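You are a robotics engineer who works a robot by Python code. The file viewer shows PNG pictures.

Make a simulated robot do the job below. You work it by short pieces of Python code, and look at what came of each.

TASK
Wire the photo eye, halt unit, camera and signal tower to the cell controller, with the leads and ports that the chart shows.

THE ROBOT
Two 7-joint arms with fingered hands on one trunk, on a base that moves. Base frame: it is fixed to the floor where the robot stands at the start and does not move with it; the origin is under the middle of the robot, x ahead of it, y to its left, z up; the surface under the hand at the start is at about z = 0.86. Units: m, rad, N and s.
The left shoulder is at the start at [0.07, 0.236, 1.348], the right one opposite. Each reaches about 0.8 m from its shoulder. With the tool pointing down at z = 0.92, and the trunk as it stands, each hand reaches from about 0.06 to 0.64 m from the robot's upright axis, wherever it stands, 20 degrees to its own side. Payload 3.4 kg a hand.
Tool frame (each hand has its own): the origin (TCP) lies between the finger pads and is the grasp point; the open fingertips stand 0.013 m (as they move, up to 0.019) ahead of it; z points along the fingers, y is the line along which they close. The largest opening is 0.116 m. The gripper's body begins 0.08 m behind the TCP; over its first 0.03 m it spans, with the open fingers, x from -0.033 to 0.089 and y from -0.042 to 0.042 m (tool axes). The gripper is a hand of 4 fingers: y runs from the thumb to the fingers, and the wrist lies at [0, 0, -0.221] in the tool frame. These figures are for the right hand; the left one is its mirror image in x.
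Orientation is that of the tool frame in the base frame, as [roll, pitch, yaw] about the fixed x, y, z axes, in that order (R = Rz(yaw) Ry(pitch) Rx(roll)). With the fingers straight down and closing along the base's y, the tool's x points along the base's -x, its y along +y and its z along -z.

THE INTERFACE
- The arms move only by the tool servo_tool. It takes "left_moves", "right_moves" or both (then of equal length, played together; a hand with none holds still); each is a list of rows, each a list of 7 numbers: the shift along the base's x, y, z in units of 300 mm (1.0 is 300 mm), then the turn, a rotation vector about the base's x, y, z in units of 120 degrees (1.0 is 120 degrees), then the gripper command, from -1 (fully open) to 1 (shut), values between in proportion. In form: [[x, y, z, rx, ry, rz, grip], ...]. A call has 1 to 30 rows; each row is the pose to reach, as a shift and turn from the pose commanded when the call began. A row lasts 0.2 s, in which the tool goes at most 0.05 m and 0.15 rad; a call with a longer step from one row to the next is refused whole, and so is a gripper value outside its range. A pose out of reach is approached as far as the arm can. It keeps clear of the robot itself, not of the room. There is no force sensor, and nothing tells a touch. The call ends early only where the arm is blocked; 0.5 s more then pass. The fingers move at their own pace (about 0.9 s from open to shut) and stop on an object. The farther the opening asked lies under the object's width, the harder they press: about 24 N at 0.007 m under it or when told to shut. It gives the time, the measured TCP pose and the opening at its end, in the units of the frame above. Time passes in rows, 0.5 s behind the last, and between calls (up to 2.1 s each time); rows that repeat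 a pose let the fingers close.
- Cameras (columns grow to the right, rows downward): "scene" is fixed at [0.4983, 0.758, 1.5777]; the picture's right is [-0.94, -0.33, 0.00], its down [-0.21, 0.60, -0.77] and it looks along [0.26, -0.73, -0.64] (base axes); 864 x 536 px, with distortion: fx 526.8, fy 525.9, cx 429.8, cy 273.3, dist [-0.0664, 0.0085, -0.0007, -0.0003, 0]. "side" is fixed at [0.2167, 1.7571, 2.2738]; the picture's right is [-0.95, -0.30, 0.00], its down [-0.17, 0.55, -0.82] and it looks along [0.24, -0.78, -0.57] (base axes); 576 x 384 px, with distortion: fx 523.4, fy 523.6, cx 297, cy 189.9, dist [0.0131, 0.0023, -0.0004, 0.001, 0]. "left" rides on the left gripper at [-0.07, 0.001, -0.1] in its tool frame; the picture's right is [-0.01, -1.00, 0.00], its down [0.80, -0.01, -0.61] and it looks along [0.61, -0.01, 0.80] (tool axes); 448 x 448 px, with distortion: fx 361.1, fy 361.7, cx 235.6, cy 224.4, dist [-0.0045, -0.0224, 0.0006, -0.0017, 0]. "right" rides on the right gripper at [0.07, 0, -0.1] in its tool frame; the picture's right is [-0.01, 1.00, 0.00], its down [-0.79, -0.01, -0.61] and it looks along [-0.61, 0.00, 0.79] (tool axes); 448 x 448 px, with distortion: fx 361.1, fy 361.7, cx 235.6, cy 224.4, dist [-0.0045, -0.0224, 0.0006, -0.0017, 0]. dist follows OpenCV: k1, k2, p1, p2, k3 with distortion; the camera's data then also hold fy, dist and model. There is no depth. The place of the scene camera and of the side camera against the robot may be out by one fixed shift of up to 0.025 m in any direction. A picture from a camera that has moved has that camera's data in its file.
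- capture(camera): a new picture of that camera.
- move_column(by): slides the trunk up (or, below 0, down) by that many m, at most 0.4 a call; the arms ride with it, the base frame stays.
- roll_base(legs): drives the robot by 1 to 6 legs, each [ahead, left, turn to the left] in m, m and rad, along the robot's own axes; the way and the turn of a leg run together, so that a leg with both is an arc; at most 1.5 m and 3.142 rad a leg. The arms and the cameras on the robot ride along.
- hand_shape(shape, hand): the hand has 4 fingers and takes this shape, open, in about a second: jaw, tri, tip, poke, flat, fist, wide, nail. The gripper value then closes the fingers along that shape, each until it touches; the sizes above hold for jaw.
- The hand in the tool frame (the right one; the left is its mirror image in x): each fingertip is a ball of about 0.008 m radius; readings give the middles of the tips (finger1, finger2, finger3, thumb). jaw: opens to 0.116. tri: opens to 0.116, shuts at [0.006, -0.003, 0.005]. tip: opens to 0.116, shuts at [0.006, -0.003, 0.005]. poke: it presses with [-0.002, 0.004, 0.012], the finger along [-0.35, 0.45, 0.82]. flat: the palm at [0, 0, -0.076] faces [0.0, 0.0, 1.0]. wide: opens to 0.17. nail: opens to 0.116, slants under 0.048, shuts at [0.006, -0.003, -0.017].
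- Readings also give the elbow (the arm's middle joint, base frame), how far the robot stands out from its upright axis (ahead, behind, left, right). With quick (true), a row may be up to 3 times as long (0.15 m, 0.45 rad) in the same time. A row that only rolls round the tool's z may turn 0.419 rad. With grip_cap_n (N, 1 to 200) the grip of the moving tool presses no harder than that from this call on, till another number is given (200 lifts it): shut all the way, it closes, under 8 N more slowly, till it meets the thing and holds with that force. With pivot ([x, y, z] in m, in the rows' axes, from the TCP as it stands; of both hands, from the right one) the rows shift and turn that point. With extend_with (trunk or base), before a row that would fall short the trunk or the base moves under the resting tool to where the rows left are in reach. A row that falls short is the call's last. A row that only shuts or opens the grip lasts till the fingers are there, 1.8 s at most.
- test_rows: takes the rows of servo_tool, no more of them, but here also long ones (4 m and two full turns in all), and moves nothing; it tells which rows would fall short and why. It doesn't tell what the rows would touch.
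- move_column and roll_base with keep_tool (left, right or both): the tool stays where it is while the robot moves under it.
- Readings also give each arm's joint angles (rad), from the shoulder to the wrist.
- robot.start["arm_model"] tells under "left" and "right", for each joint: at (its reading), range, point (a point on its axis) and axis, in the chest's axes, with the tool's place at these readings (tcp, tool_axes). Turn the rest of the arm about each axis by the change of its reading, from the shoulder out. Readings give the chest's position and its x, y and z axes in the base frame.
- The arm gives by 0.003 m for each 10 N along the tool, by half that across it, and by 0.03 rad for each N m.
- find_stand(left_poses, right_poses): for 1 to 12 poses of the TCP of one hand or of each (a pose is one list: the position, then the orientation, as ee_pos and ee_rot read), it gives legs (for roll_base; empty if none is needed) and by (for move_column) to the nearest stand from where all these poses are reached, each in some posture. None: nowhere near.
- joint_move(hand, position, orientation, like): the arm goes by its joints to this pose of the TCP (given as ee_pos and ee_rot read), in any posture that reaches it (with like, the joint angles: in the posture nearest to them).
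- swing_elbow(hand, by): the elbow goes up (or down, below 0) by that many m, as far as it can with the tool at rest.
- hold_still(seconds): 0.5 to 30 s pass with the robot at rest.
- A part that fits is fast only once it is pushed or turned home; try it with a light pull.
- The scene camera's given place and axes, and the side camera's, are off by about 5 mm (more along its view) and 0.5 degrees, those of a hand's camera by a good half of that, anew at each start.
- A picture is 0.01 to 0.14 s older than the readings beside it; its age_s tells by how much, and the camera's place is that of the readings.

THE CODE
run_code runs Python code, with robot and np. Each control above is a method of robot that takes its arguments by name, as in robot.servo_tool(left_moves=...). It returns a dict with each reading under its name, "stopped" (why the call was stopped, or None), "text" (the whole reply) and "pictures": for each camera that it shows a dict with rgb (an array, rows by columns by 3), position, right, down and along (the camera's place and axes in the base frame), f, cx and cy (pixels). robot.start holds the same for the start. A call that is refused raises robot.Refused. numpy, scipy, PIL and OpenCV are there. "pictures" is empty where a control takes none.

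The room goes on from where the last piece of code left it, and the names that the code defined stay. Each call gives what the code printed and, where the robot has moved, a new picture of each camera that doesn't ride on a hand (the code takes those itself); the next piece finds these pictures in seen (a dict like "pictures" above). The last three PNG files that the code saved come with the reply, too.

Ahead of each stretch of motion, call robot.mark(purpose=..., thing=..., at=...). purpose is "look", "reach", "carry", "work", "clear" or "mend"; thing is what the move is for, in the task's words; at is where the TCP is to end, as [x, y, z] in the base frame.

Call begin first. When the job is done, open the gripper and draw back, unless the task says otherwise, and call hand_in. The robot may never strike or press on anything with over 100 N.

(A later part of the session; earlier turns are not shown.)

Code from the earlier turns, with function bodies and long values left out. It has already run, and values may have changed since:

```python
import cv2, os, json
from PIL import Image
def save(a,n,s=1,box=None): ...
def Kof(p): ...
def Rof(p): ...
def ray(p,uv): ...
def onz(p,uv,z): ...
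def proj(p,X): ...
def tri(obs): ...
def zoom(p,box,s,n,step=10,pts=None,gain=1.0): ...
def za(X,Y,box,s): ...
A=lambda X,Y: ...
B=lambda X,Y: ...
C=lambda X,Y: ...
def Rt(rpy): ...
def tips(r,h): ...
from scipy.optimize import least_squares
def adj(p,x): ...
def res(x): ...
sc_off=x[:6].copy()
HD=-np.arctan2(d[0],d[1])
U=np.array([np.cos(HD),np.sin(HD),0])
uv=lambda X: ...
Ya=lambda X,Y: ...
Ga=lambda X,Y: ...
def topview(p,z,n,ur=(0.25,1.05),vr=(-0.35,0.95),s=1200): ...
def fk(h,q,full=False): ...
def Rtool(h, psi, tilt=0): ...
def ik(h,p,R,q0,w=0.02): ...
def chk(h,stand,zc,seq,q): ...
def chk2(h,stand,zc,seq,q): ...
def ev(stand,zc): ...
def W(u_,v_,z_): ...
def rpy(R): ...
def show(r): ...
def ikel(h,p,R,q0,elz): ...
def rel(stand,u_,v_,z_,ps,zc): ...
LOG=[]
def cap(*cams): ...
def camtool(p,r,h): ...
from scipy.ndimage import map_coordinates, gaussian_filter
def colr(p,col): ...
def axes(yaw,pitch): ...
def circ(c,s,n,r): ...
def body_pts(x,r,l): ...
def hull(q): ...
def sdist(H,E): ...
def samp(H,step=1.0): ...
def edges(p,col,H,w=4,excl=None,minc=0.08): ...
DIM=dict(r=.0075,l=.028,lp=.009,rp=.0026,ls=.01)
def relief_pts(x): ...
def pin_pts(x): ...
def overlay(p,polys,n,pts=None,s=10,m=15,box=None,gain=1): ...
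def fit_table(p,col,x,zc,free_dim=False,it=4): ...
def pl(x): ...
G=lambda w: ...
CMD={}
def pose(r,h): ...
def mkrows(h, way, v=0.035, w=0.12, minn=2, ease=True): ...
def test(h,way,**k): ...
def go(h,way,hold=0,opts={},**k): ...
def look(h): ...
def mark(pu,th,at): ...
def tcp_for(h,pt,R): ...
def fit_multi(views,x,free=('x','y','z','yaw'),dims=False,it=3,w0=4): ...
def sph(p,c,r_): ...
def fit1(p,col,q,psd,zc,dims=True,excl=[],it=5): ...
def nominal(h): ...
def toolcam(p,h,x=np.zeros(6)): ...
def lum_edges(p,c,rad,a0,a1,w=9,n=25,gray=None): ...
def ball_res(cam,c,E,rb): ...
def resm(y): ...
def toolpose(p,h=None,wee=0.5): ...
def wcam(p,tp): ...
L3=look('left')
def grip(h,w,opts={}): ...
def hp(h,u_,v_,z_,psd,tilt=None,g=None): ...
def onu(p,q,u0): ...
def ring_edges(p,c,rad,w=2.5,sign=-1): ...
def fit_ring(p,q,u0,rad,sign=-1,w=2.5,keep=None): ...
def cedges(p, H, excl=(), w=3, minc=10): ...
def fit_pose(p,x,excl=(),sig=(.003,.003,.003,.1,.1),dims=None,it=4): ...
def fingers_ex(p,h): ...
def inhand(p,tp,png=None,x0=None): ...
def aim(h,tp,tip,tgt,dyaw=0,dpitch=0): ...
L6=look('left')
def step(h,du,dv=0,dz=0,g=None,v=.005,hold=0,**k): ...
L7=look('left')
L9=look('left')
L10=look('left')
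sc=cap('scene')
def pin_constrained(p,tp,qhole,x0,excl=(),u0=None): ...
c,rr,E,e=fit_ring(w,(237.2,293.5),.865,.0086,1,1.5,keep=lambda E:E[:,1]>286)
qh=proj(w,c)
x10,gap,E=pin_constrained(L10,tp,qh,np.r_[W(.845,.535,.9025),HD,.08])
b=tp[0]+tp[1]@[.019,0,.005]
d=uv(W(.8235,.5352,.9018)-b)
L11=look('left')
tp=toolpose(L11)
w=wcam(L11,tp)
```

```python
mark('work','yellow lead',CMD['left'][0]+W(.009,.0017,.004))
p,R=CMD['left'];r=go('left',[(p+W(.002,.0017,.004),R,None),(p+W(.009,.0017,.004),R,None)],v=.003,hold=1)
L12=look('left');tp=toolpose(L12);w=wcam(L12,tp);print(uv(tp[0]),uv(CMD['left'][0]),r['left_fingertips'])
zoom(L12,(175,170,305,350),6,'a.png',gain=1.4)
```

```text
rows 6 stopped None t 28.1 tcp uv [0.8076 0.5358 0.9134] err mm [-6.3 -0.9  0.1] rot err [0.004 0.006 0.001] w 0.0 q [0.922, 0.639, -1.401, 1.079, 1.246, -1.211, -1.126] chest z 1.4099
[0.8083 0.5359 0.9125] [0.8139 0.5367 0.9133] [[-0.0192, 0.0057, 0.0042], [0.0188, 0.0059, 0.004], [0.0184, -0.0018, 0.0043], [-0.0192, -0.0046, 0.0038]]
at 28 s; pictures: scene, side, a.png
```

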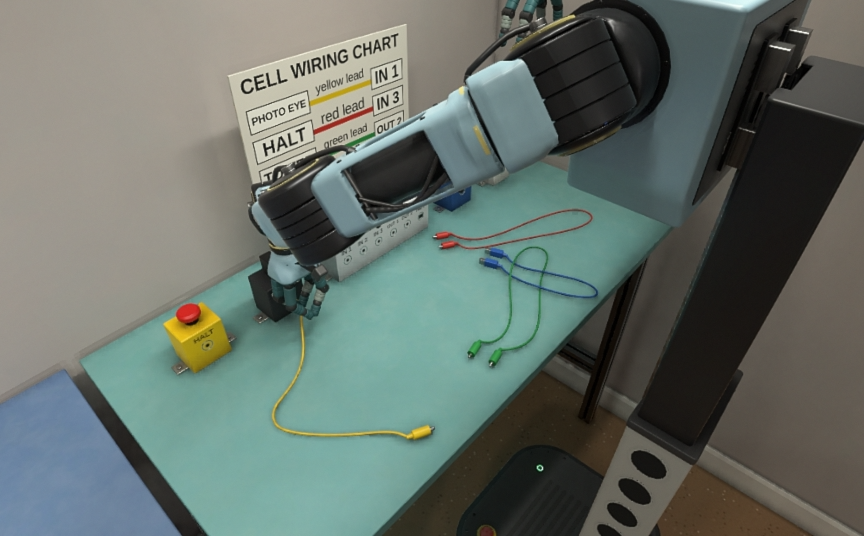

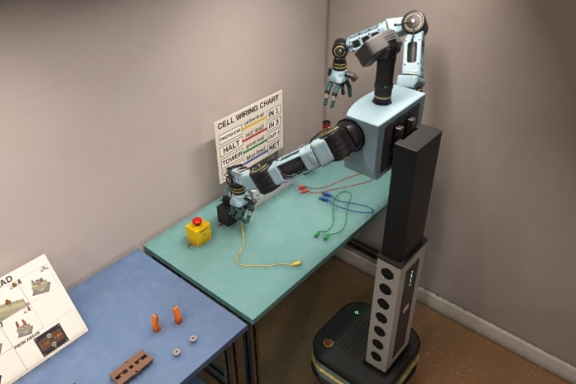

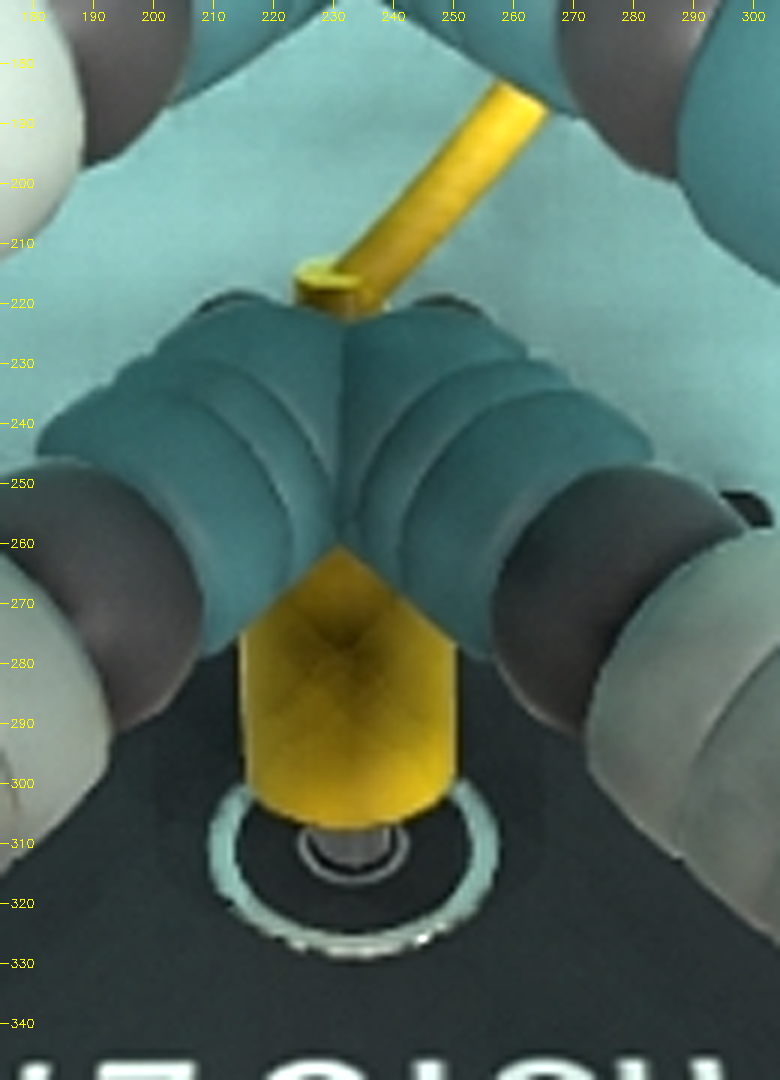

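```python
mark('mend','yellow lead',CMD['left'][0]-U*.012)
p,R=CMD['left'];r=go('left',[(p+W(-.008,-.001,0),R,None),(p+W(-.012,-.0015,-.002),R,G(.022))],v=.004,hold=1)
L13=look('left');tp=toolpose(L13);w=wcam(L13,tp);print(uv(tp[0]),uv(CMD['left'][0]))
S13=cap('scene')
tiles=[]
for p,(cx,cy) in[(L3,(237,243)),(L6,(237,243)),(L7,(237,243)),(L9,(237,243)),(L10,(237,246)),(L12,(233,268)),(L13,(237,275))]:
    zoom(p,(cx-28,cy-66,cx+28,cy+66),4,'t.png',gain=1.4);tiles.append(np.array(Image.open('t.png')))
Image.fromarray(np.hstack(tiles)).save('a.png')
zoom(L13,(200,205,275,350),8,'b.png',gain=1.4);zoom(S13,(270,275,325,325),16,'c.png',gain=1.4)
```

```text
rows 5 stopped None t 29.5 tcp uv [0.8013 0.535  0.9106] err mm [-0.6 -0.2 -0.7] rot err [0.    0.    0.003] w 0.0213 q [0.906, 0.677, -1.403, 1.152, 1.227, -1.203, -1.084] chest z 1.4104
[0.8022 0.5351 0.9104] [0.8019 0.5352 0.9113]
at 30 s; pictures: scene, side, a.png, b.png, c.png
```

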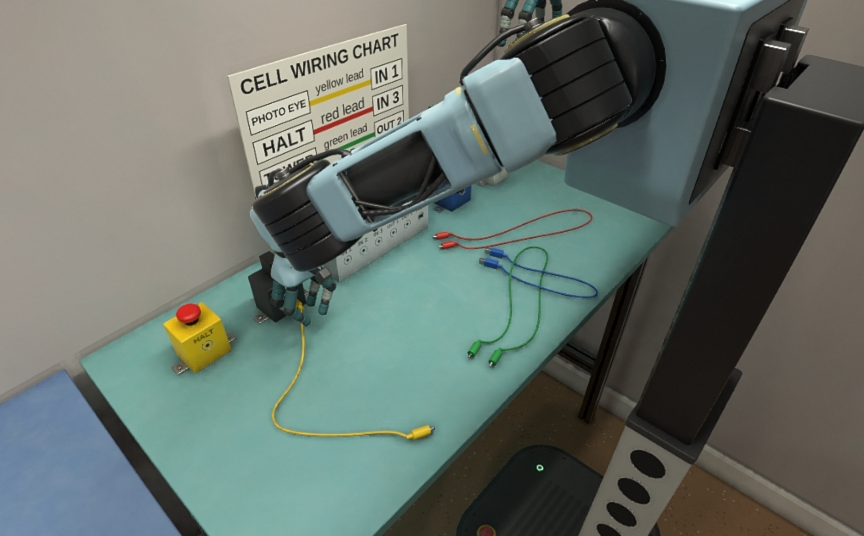

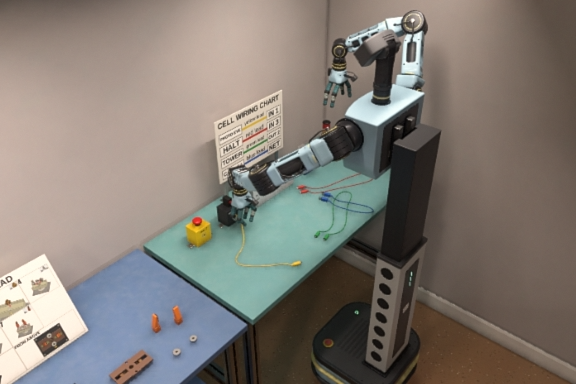

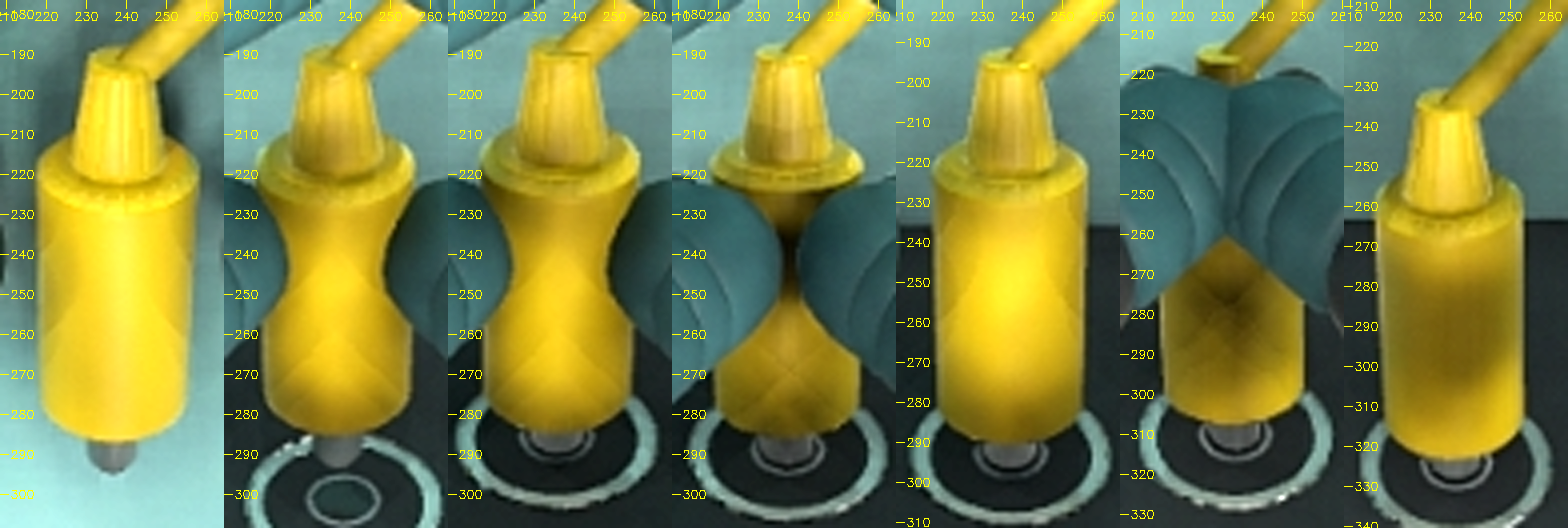

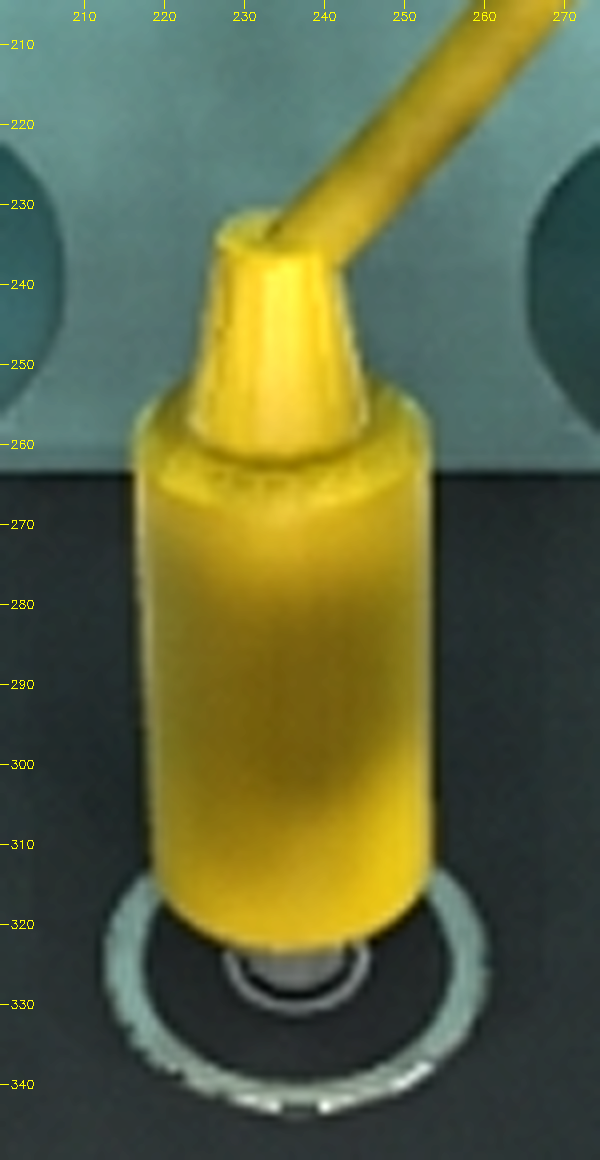

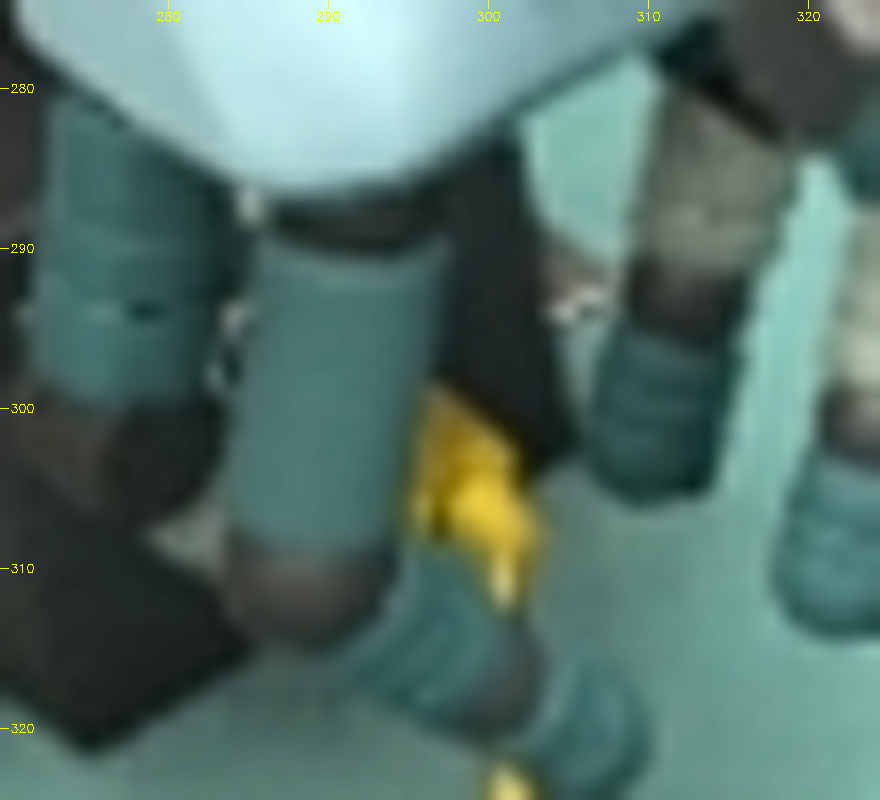

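```python
c,rr,E,e=fit_ring(w,(236.6,325),.864,.0086,1,1.5,keep=lambda E:E[:,1]>318);print(uv(c),rr);qh13=proj(w,c)
x13,gap,E=pin_constrained(L13,tp,qh13,np.r_[W(.844,.535,.904),HD,.1])
def prof(p,x,y0,y1):
    g=p['rgb'].astype(float);ys=np.arange(y0,y1,.1);v=np.array([[map_coordinates(g[...,i],[ys,ys*0+x+dx],order=3) for i in range(3)] for dx in(-1,0,1)]).mean(0)
    gr=np.linalg.norm(np.gradient(v,axis=1),axis=0);return ys[np.argmax(gr)]
def tail_front(p,xt,yt,xf,yf):return prof(p,xt,yt-2.5,yt+2.5),prof(p,xf,yf-2.5,yf+2.5)
for nm,p,a,q,lim in[('L3',L3,(235,188.5,237,286.5),None,0),('L6',L6,(232,188,236.5,285.3),None,0),('L7',L7,(232,186.5,236,284.7),(235.6,286),280),('L9',L9,(232.5,188,237,285.8),(237.3,289),283),('L10',L10,(233,192,237,290.2),(237.2,293.5),286),('L12',L12,(228,213,233,307.5),(233.4,310.3),303),('L13',L13,(231,231,236,323.3),(236.6,325),318)]:
    w_=wcam(p,toolpose(p));yt,yf=tail_front(p,*a)
    if q is None:
        print(nm,yt,yf)
        if nm=='L3':
            t_=onz(w_,(a[0],yt),.8685-.0018);f_=onz(w_,(a[2],yf),.8685+.0073);LL=np.linalg.norm((t_-f_)[:2]);print('length',LL)
        continue
    c,rr,E,e=fit_ring(w_,q,.864,.0086,1,1.5,keep=lambda E:E[:,1]>lim)
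    def f(y):
        f_,s,n=axes(HD,y[0]);fr=c-f_*y[1];return [proj(w_,fr+n*.0073)[1]-yf,proj(w_,fr-f_*LL-n*.0018)[1]-yt]
    s=least_squares(f,[.05,.006],x_scale=[.03,.001]);print(nm,uv(c),round(rr,5),'pitch',np.degrees(s.x[0]).round(1),'gap',(s.x[1]*1e3).round(2))
```

```text
[0.864  0.5349 0.9058] 0.008482968326402747
plug [0.8425 0.5344 0.9051 1.0292 3.2559] gap mm 7.75 hole [0.8634 0.5347 0.9063] rms 0.20762258781270784 171
L3 188.49999999999986 286.80000000000064
length 0.03754551628497117
L6 188.49999999999983 285.3000000000006
L7 [0.864  0.5344 0.9049] 0.00844 pitch 0.3 gap 7.02
L9 [0.864  0.5347 0.9057] 0.00845 pitch 10.8 gap 5.89
L10 [0.864  0.5353 0.9055] 0.00847 pitch 5.0 gap 6.97
L12 [0.864  0.5342 0.905 ] 0.00859 pitch 7.5 gap 7.07
L13 [0.864  0.5349 0.9058] 0.00848 pitch 9.9 gap 6.26
at 30 s; pictures: none, as the robot has not moved
```

```python
w3=wcam(L3,toolpose(L3));t_=onz(w3,(237.5,191.7),.8685);f_=onz(w3,(237,286.8),.8685+.0073);LL=np.linalg.norm((t_-f_)[:2]);print('length',LL)
def pitchgap(p,q,lim,yt,yf,RR=.00847):
    w_=wcam(p,toolpose(p));c,rr,E,e=fit_ring(w_,q,.864,.0086,1,1.5,keep=lambda E:E[:,1]>lim)
    c=w_['position']+(c-w_['position'])*RR/rr
    def f(y):
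        f_,s,n=axes(HD,y[0]);fr=c-f_*y[1];return [proj(w_,fr+n*.0073)[1]-yf,proj(w_,fr-f_*LL)[1]-yt]
    s=least_squares(f,[.05,.006],x_scale=[.03,.001]);f_,_,_=axes(HD,s.x[0])
    print(uv(c),'pitch',np.degrees(s.x[0]).round(1),'gap',(s.x[1]*1e3).round(2),'rear rim',uv(c-f_*(s.x[1]+.0263)));return c,s.x
pitchgap(L7,(235.6,286),280,188.5,284.7);pitchgap(L9,(237.3,289),283,189.8,285.8);pitchgap(L10,(237.2,293.5),286,194.2,290.2);pitchgap(L12,(233.4,310.3),303,215.3,307.5);c13,pg13=pitchgap(L13,(236.6,325),318,233.5,323.3)
Sx=adj(S13,sc_off);qp=C(1103,531);off=qp-proj(Sx,c13);print(qp,off)
pts=[proj(Sx,c13-axes(HD+np.radians(1.2),np.radians(a))[0]*(.0068+LL))+off for a in(-5,0,5,10,15)];print(pts)
S10=[p for p in LOG if p['cam']=='scene' and p['id']>L10['id']][0]
zoom(S13,(282,288,312,318),28,'a.png',gain=1.3,pts=pts,step=5);zoom(S10,(282,288,312,318),28,'b.png',gain=1.3,pts=pts,step=5)
```

```text
length 0.03719015629253713
[0.8644 0.5344 0.9044] pitch 4.6 gap 6.1 rear rim [0.8321 0.5344 0.9018]
[0.8642 0.5347 0.9055] pitch 9.1 gap 6.4 rear rim [0.8319 0.5347 0.9003]
[0.864  0.5353 0.9055] pitch 7.9 gap 6.44 rear rim [0.8315 0.5353 0.9011]
[0.8623 0.5342 0.9066] pitch 6.2 gap 7.35 rear rim [0.8289 0.5342 0.903 ]
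[0.8638 0.5349 0.9059] pitch 9.1 gap 6.49 rear rim [0.8314 0.5349 0.9007]
[287.375 295.875] [ 2.4664 -0.908 ]
[array([301.8458, 304.8712]), array([302.2294, 306.4386]), array([302.4958, 307.916 ]), array([302.6436, 309.292 ]), array([302.6726, 310.5566])]
at 30 s; pictures: a.png, b.png
```

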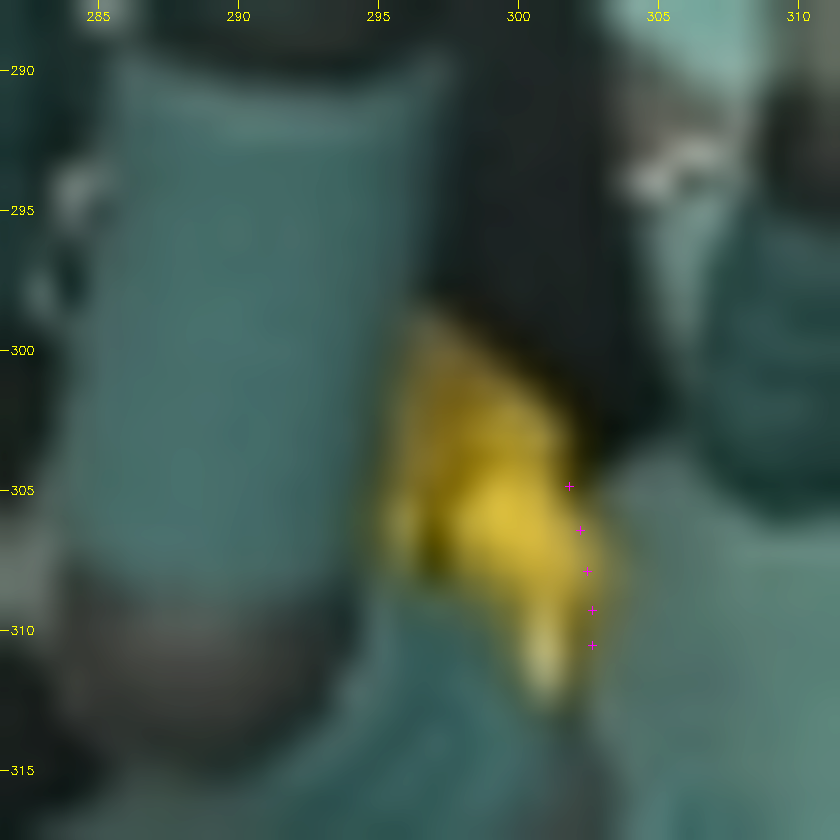

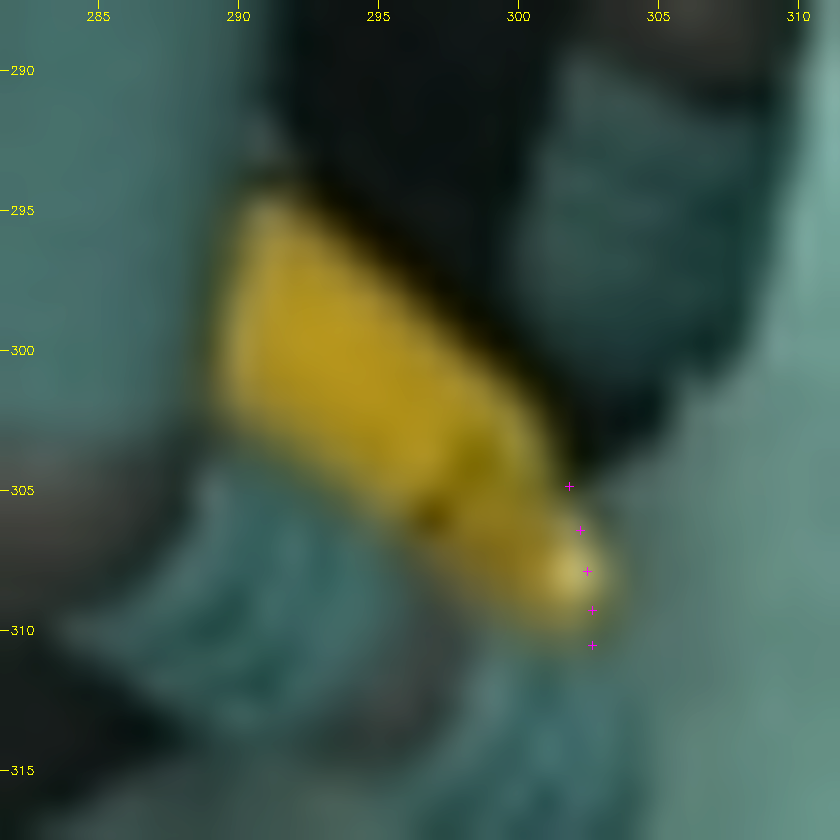

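```python
b=tp[0]+tp[1]@[.019,0,.005];print(uv(b));p,R=CMD['left']
to=lambda u_,v_,z_:p+W(u_,v_,z_)-b
mark('work','yellow lead',to(.831,.5347,.9058))
r=go('left',[(to(.8235,.5341,.9022),R,G(.0075))],v=.003,hold=2)
L14=look('left');zoom(L14,(190,190,290,350),6,'a.png',gain=1.4);print(r['left_fingertips'])
```

```text
[0.8207 0.535  0.9039]
rows 4 stopped None t 30.9 tcp uv [0.8042 0.5337 0.9084] err mm [-0.4 -0.6 -1.2] rot err [0.003 0.002 0.001] w 0.0067 q [0.906, 0.66, -1.403, 1.122, 1.229, -1.197, -1.096] chest z 1.4104
[[-0.0196, 0.0108, 0.0048], [0.0191, 0.013, 0.0051], [0.0189, -0.0121, 0.0052], [-0.0192, -0.0112, 0.0052]]
at 31 s; pictures: scene, side, a.png
```

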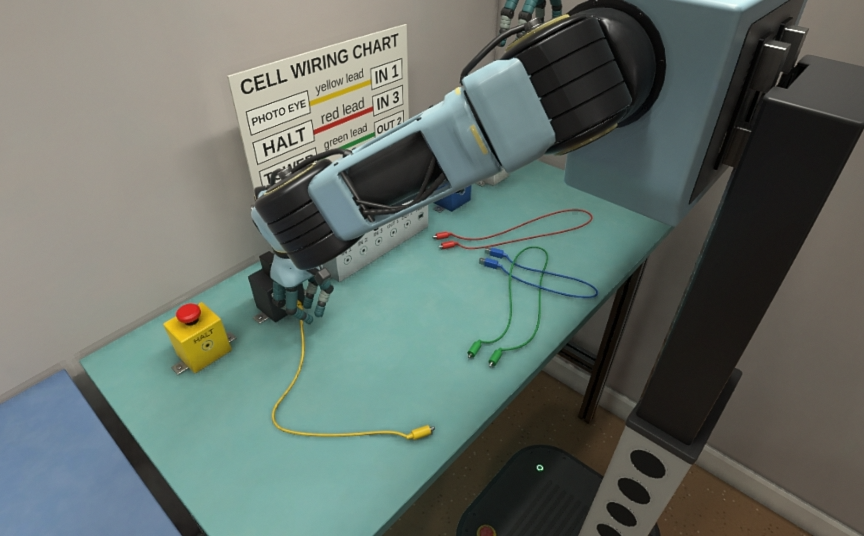

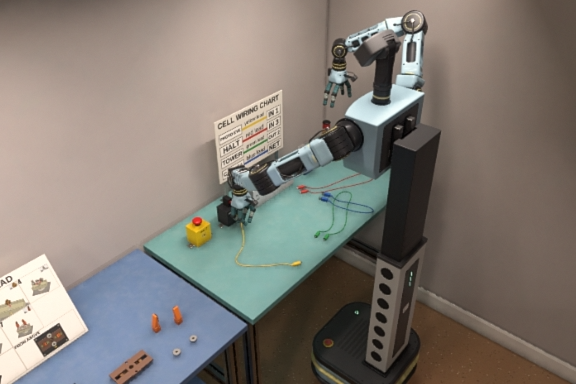

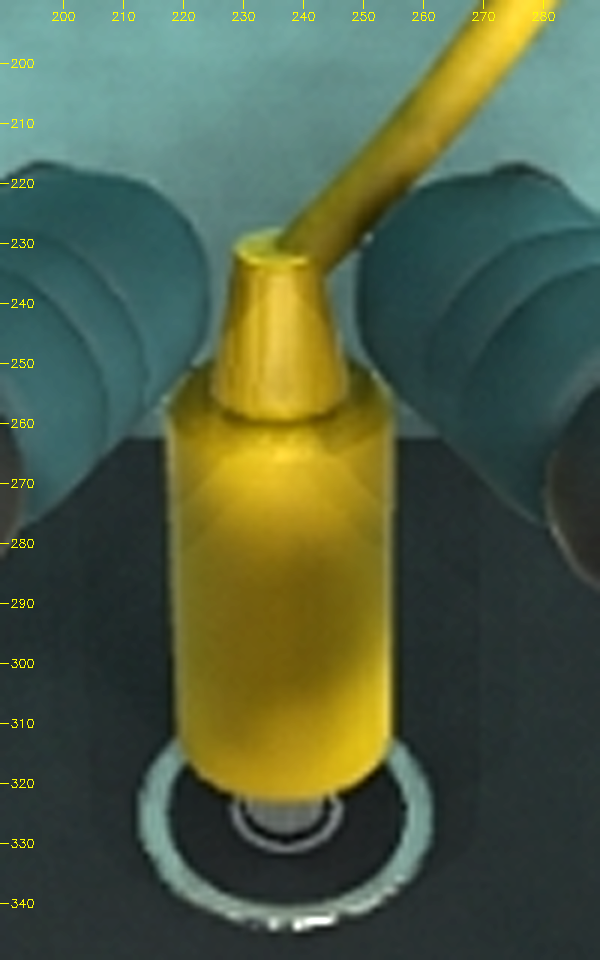

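```python
r=grip('left',.0055)
r=go('left',[(to(.8268,.5341,.9024),R,None),(to(.828,.5344,.9056),R,None),(to(.830,.5345,.9058),R,None)],v=.002,hold=1)
L15=look('left');zoom(L15,(190,190,290,350),6,'a.png',gain=1.4);print(r['left_fingertips']);tp=toolpose(L15);print(uv(tp[0]),uv(CMD['left'][0]))
```

```text
stopped None t 31.5 w 0.0056 [[-0.0183, 0.0113, 0.0038], [0.0189, 0.0111, 0.0045], [0.0191, -0.0106, 0.0048], [-0.0187, -0.0104, 0.0056]]
rows 7 stopped None t 33.4 tcp uv [0.8116 0.5342 0.9137] err mm [ 0.4 -0.5  0.5] rot err [-0.001  0.002  0.001] w 0.0053 q [0.918, 0.646, -1.395, 1.096, 1.237, -1.211, -1.114] chest z 1.4087
[[-0.0183, 0.0113, 0.0038], [0.0188, 0.0121, 0.0055], [0.0195, -0.0121, 0.0047], [-0.0187, -0.0104, 0.0056]]
[0.8117 0.5347 0.9131] [0.8111 0.5347 0.9132]
at 33 s; pictures: scene, side, a.png
```

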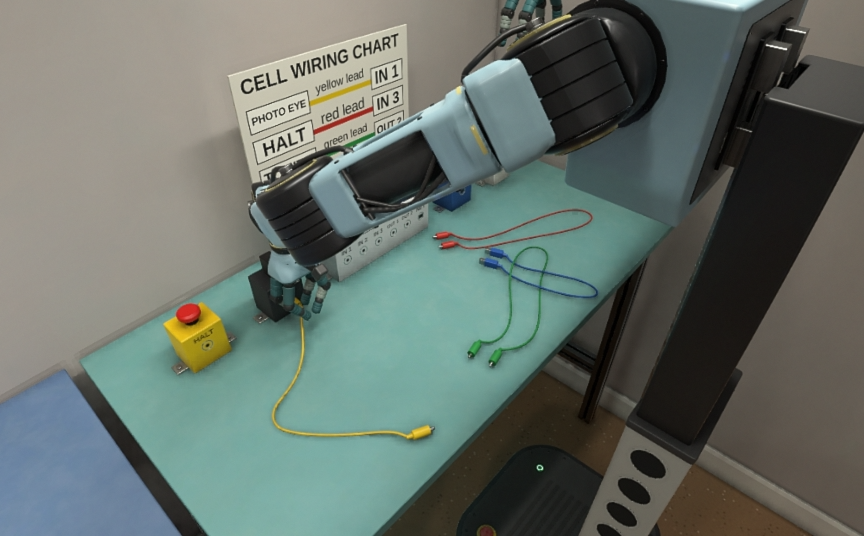

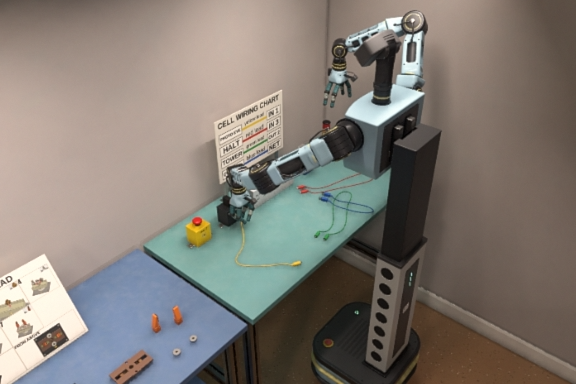

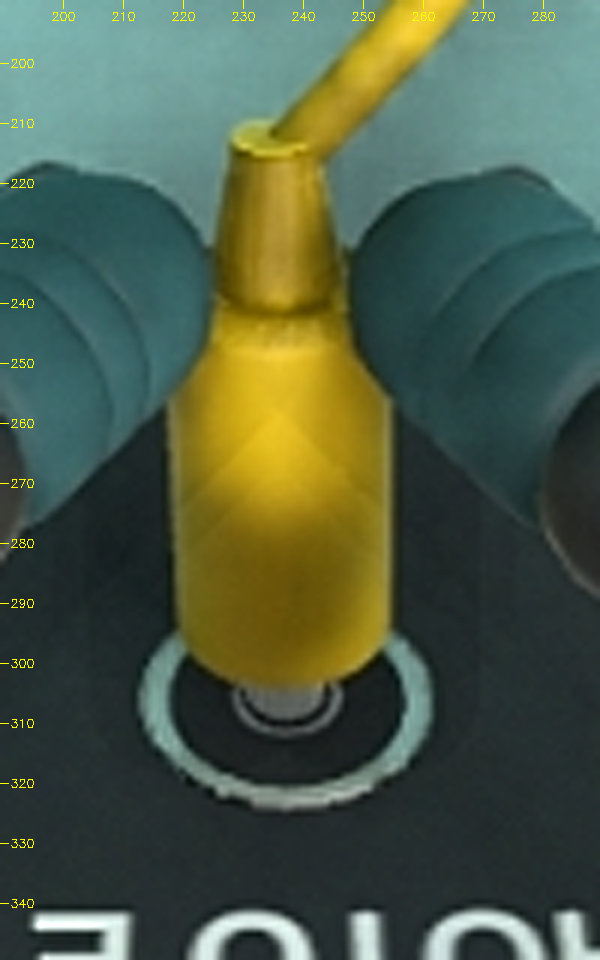

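```python
mark('mend','yellow lead',to(.840,.5345,.9008))
r=grip('left',.020)
r=go('left',[(to(.840,.5345,.9008),R,None)],v=.004,hold=1)
L16=look('left');zoom(L16,(190,170,290,330),6,'a.png',gain=1.4)
r=grip('left',0.)
L17=look('left');zoom(L17,(190,170,290,330),6,'b.png',gain=1.4);print(uv(toolpose(L16)[0]),uv(toolpose(L17)[0]),uv(CMD['left'][0]))
Image.fromarray(np.hstack([np.array(Image.open(n)) for n in('a.png','b.png')])).save('c.png');os.remove('a.png');os.remove('b.png')
```

```text
stopped None t 34.3 w 0.02 [[-0.0189, 0.0179, 0.0054], [0.0187, 0.0182, 0.0042], [0.0188, -0.0193, 0.005], [-0.0188, -0.0182, 0.0056]]
rows 5 stopped None t 35.5 tcp uv [0.82   0.5344 0.9074] err mm [-1.1 -0.3 -0.8] rot err [0.003 0.002 0.006] w 0.0198 q [0.923, 0.599, -1.391, 1.012, 1.243, -1.203, -1.152] chest z 1.4104
stopped None t 37.0 w 0.0027 [[-0.0184, 0.0056, 0.0035], [0.0186, 0.011, 0.0054], [0.0187, -0.0136, 0.0044], [-0.0189, -0.0034, 0.0029]]
[0.8206 0.5341 0.9074] [0.822  0.5345 0.9072] [0.8211 0.5347 0.9082]
at 37 s; pictures: scene, side, c.png
```

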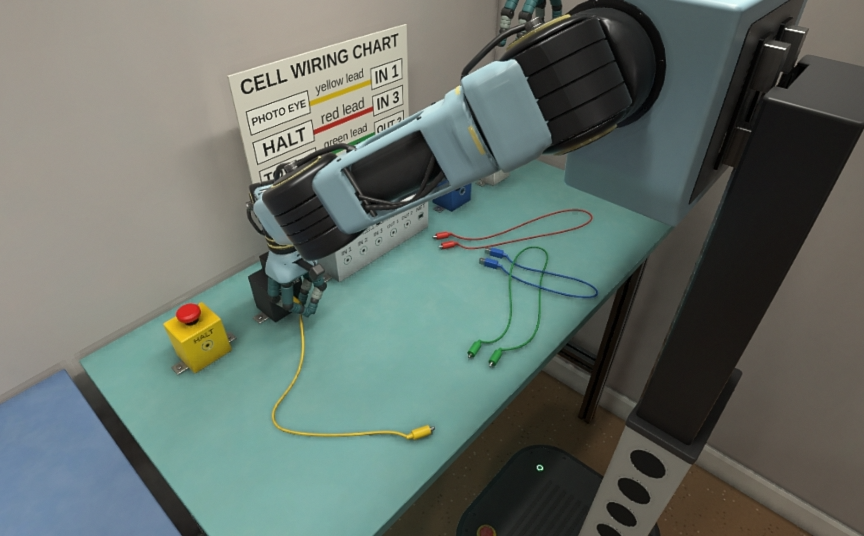

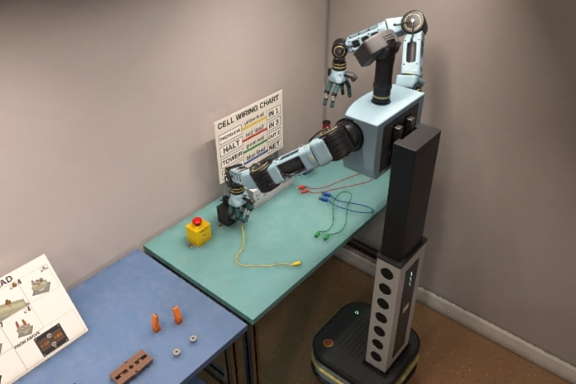

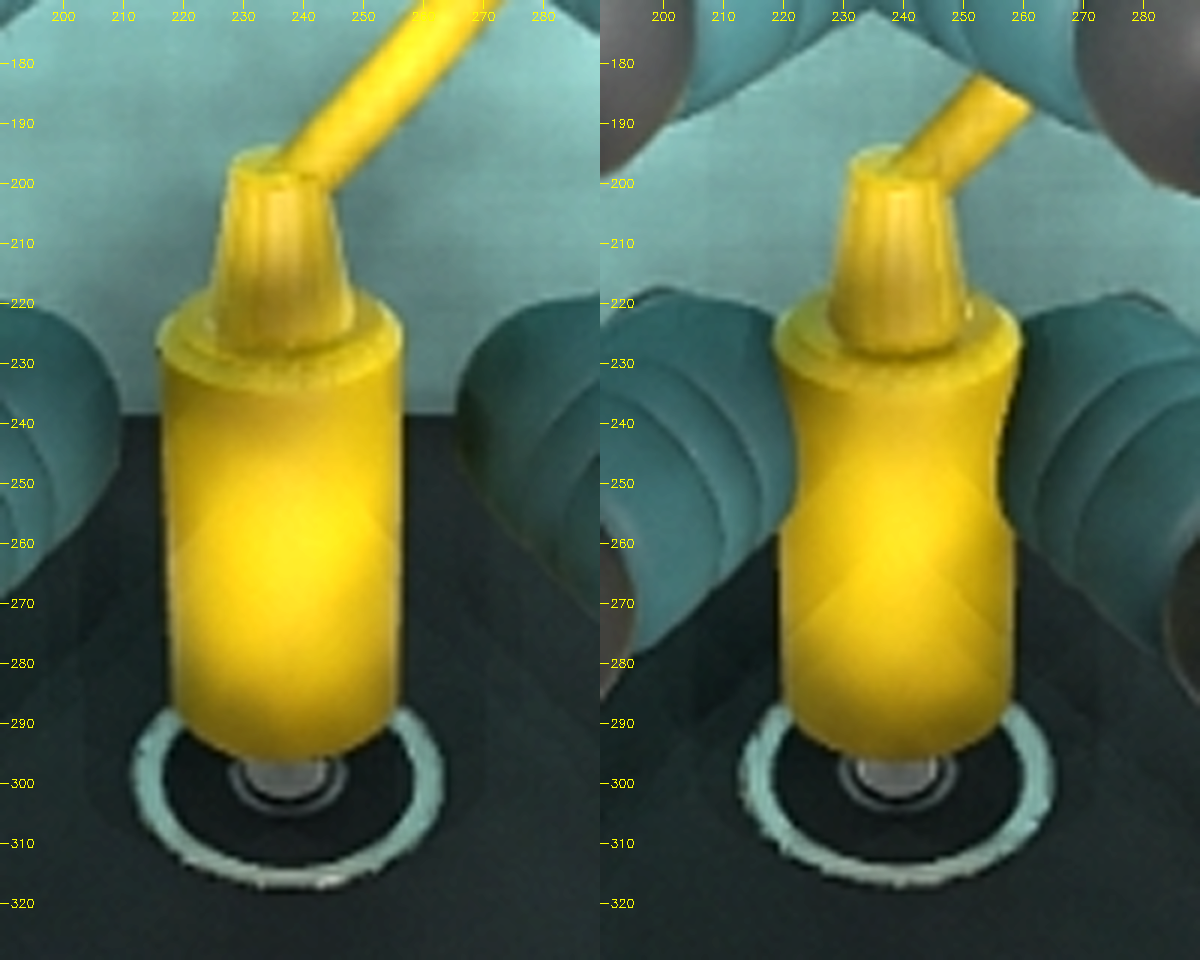

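```python
p,R=CMD['left'];mark('work','yellow lead',p+W(.008,0,.0027))
r=go('left',[(p+W(0,0,.0027),R,None),(p+W(.005,0,.0027),R,None)],v=.002,hold=1)
L18=look('left');zoom(L18,(190,170,290,330),6,'a.png',gain=1.4);print(r['left_fingertips']);tp=toolpose(L18);print(uv(tp[0]),uv(CMD['left'][0]))
```

```text
rows 6 stopped None t 38.4 tcp uv [0.8226 0.5342 0.9101] err mm [-3.5 -0.6 -0.8] rot err [0.005 0.008 0.003] w 0.0027 q [0.929, 0.579, -1.386, 0.979, 1.248, -1.213, -1.171] chest z 1.4091
[[-0.0184, 0.0056, 0.0035], [0.0186, 0.011, 0.0054], [0.0187, -0.0136, 0.0044], [-0.0189, -0.0034, 0.0029]]
[0.8228 0.5341 0.9095] [0.8261 0.5347 0.9109]
at 38 s; pictures: scene, side, a.png
```

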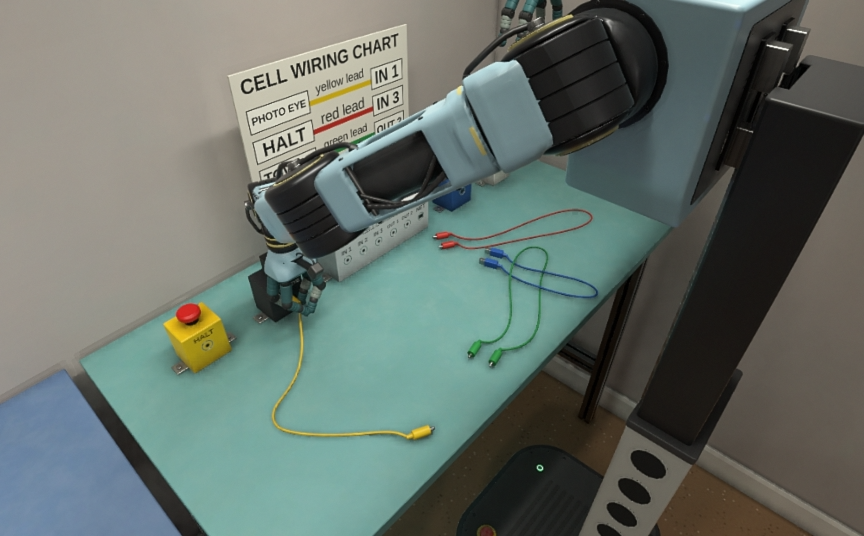

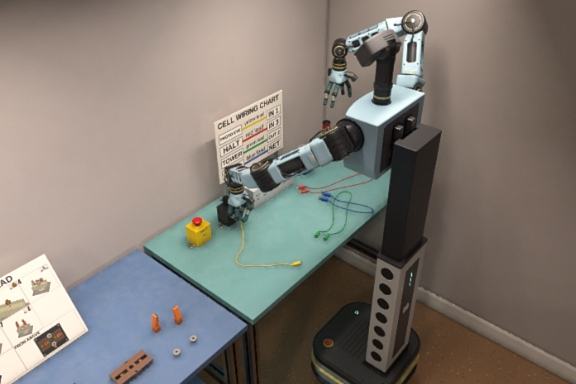

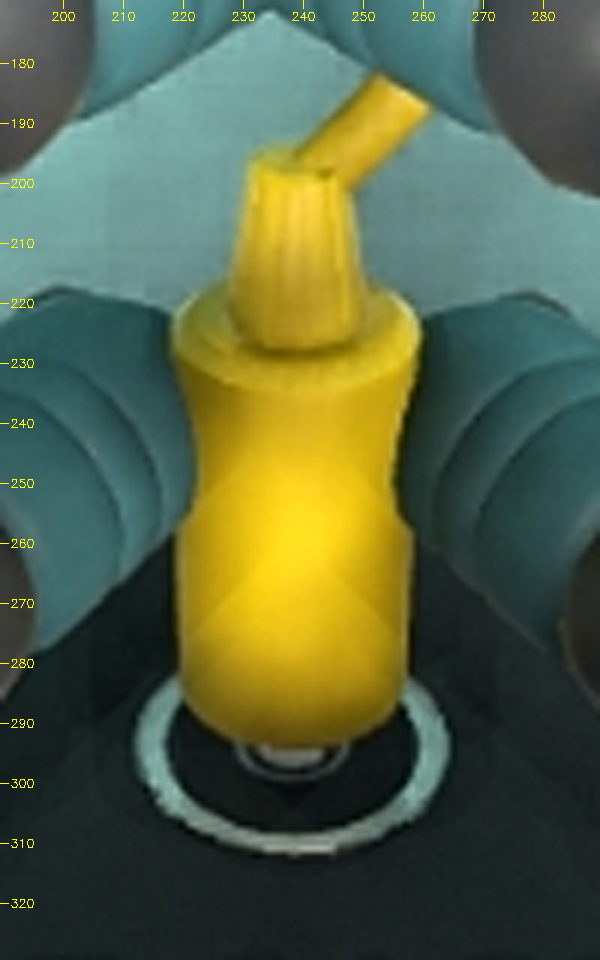

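```python
p,R=CMD['left']
r=go('left',[(p+W(.0005,0,.001),R,None),(p+W(.003,0,.001),R,None)],v=.0015,hold=1)
L19=look('left');zoom(L19,(190,170,290,330),6,'a.png',gain=1.4);print(r['left_fingertips']);tp=toolpose(L19);print(uv(tp[0]),uv(CMD['left'][0]))
```

```text
rows 4 stopped None t 39.3 tcp uv [0.8233 0.5339 0.9108] err mm [-5.9 -0.8 -1.1] rot err [0.005 0.009 0.002] w 0.0027 q [0.934, 0.569, -1.384, 0.96, 1.251, -1.218, -1.182] chest z 1.41
[[-0.0184, 0.0056, 0.0035], [0.0186, 0.011, 0.0054], [0.0187, -0.0136, 0.0044], [-0.0189, -0.0034, 0.0029]]
[0.824  0.5345 0.9096] [0.8291 0.5347 0.9119]
at 39 s; pictures: scene, side, a.png
```

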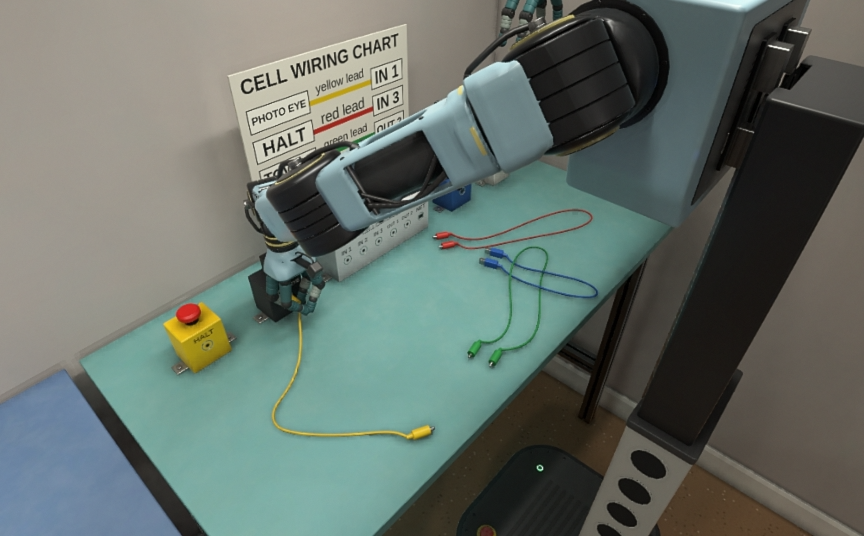

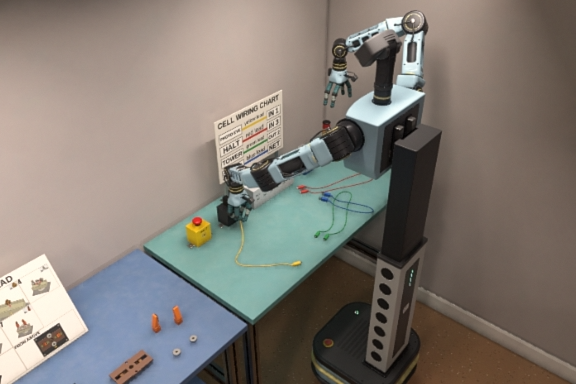

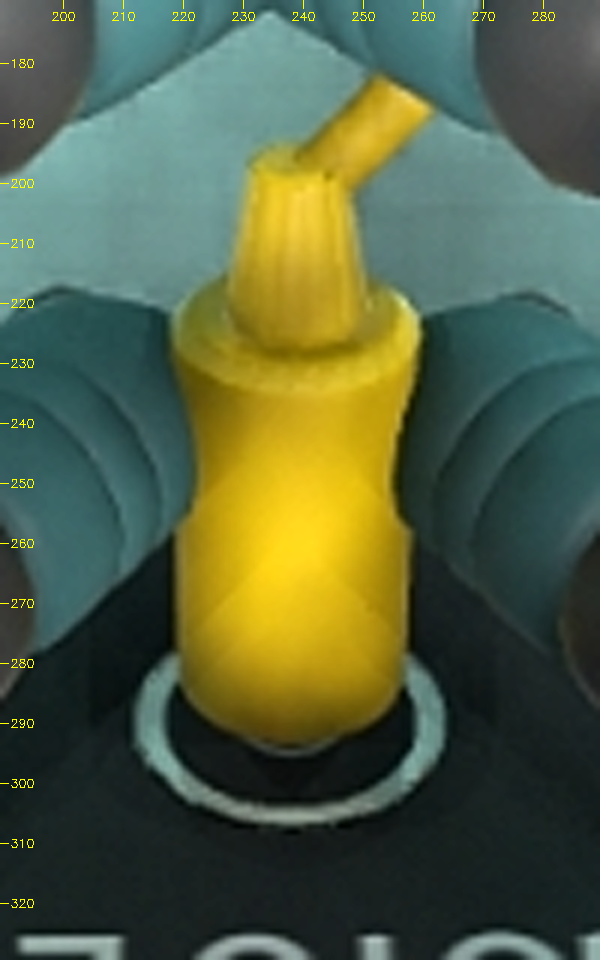

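```python
p,R=CMD['left']
r=go('left',[(p+W(.004,0,.0004),R,None)],v=.0015,hold=1)
L20=look('left');zoom(L20,(190,170,290,330),6,'a.png',gain=1.4);print(r['left_fingertips']);tp=toolpose(L20);print(uv(tp[0]),uv(CMD['left'][0]))
```

```text
rows 5 stopped None t 40.4 tcp uv [0.8266 0.5348 0.9104] err mm [-6.5  0.1 -1.9] rot err [0.005 0.009 0.002] w 0.0027 q [0.939, 0.552, -1.381, 0.929, 1.253, -1.22, -1.197] chest z 1.41
[[-0.0184, 0.0056, 0.0035], [0.0186, 0.011, 0.0054], [0.0187, -0.0136, 0.0044], [-0.0189, -0.0034, 0.0029]]
[0.8278 0.5348 0.9098] [0.8331 0.5347 0.9123]
at 40 s; pictures: scene, side, a.png
```

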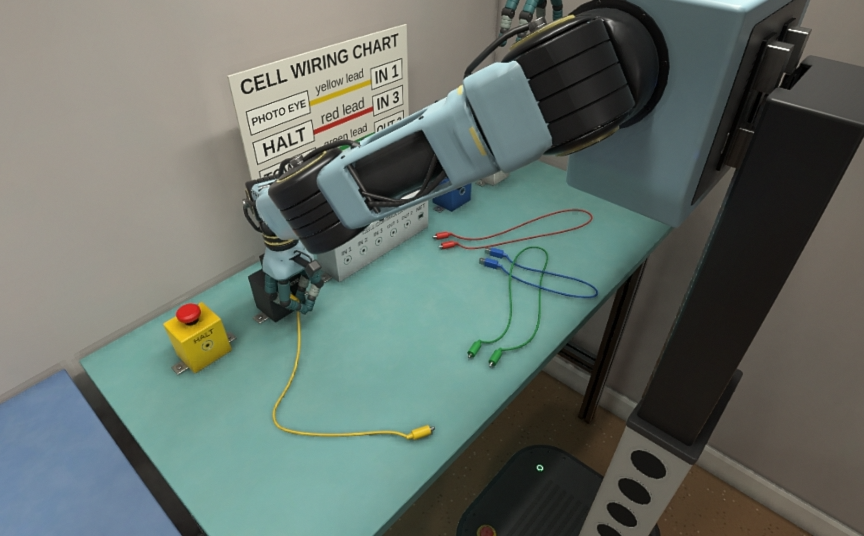

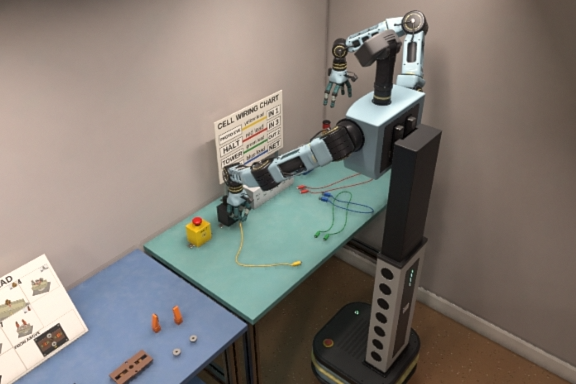

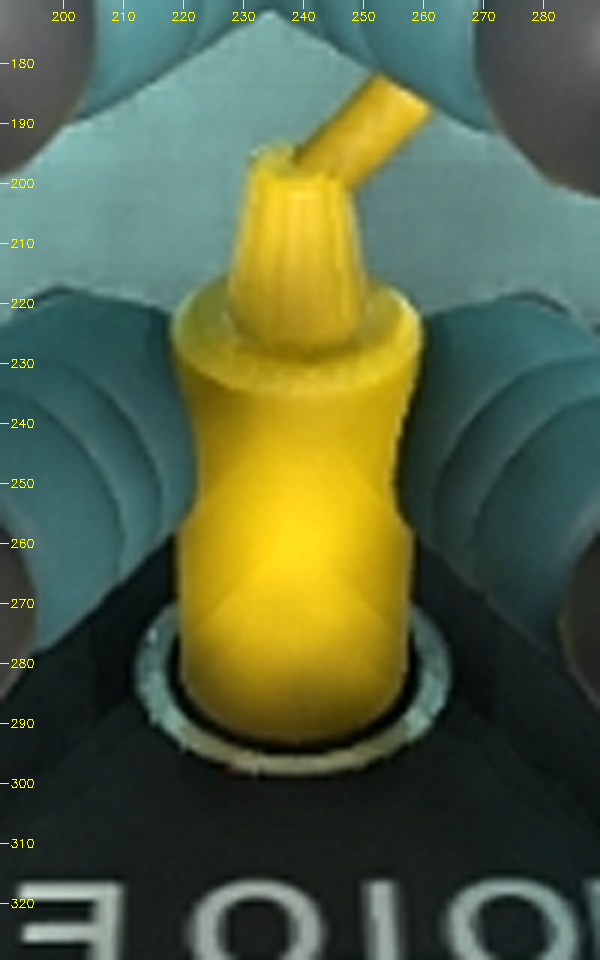

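```python
p,R=CMD['left']
r=go('left',[(p+W(.0018,0,0),R,None)],v=.0015)
L21=look('left');zoom(L21,(190,170,290,330),6,'t1.png',gain=1.4);print(uv(toolpose(L21)[0]),uv(CMD['left'][0]))
p,R=CMD['left']
r=go('left',[(p+W(-.0085,0,-.0015),R,None)],v=.004,hold=1)
L22=look('left');zoom(L22,(190,170,290,330),6,'t2.png',gain=1.4);print(uv(toolpose(L22)[0]),uv(CMD['left'][0]))
def side_by(ns,out):
    Image.fromarray(np.hstack([np.array(Image.open(n)) for n in ns])).save(out)
    for n in ns:os.remove(n)
side_by(['t1.png','t2.png'],'a.png')
```

```text
rows 2 stopped None t 41.0 tcp uv [0.8268 0.535  0.9104] err mm [-8.2  0.3 -1.9] rot err [0.006 0.011 0.001] w 0.0027 q [0.941, 0.546, -1.381, 0.918, 1.255, -1.22, -1.203] chest z 1.4104
[0.828  0.5349 0.9098] [0.8349 0.5347 0.9123]
rows 4 stopped None t 41.9 tcp uv [0.8267 0.5354 0.9097] err mm [ 0.3  0.7 -1.1] rot err [0.003 0.005 0.001] w 0.0027 q [0.932, 0.574, -1.381, 0.97, 1.244, -1.215, -1.175] chest z 1.4113
[0.8274 0.5352 0.9096] [0.8264 0.5347 0.9108]
at 42 s; pictures: scene, side, a.png
```

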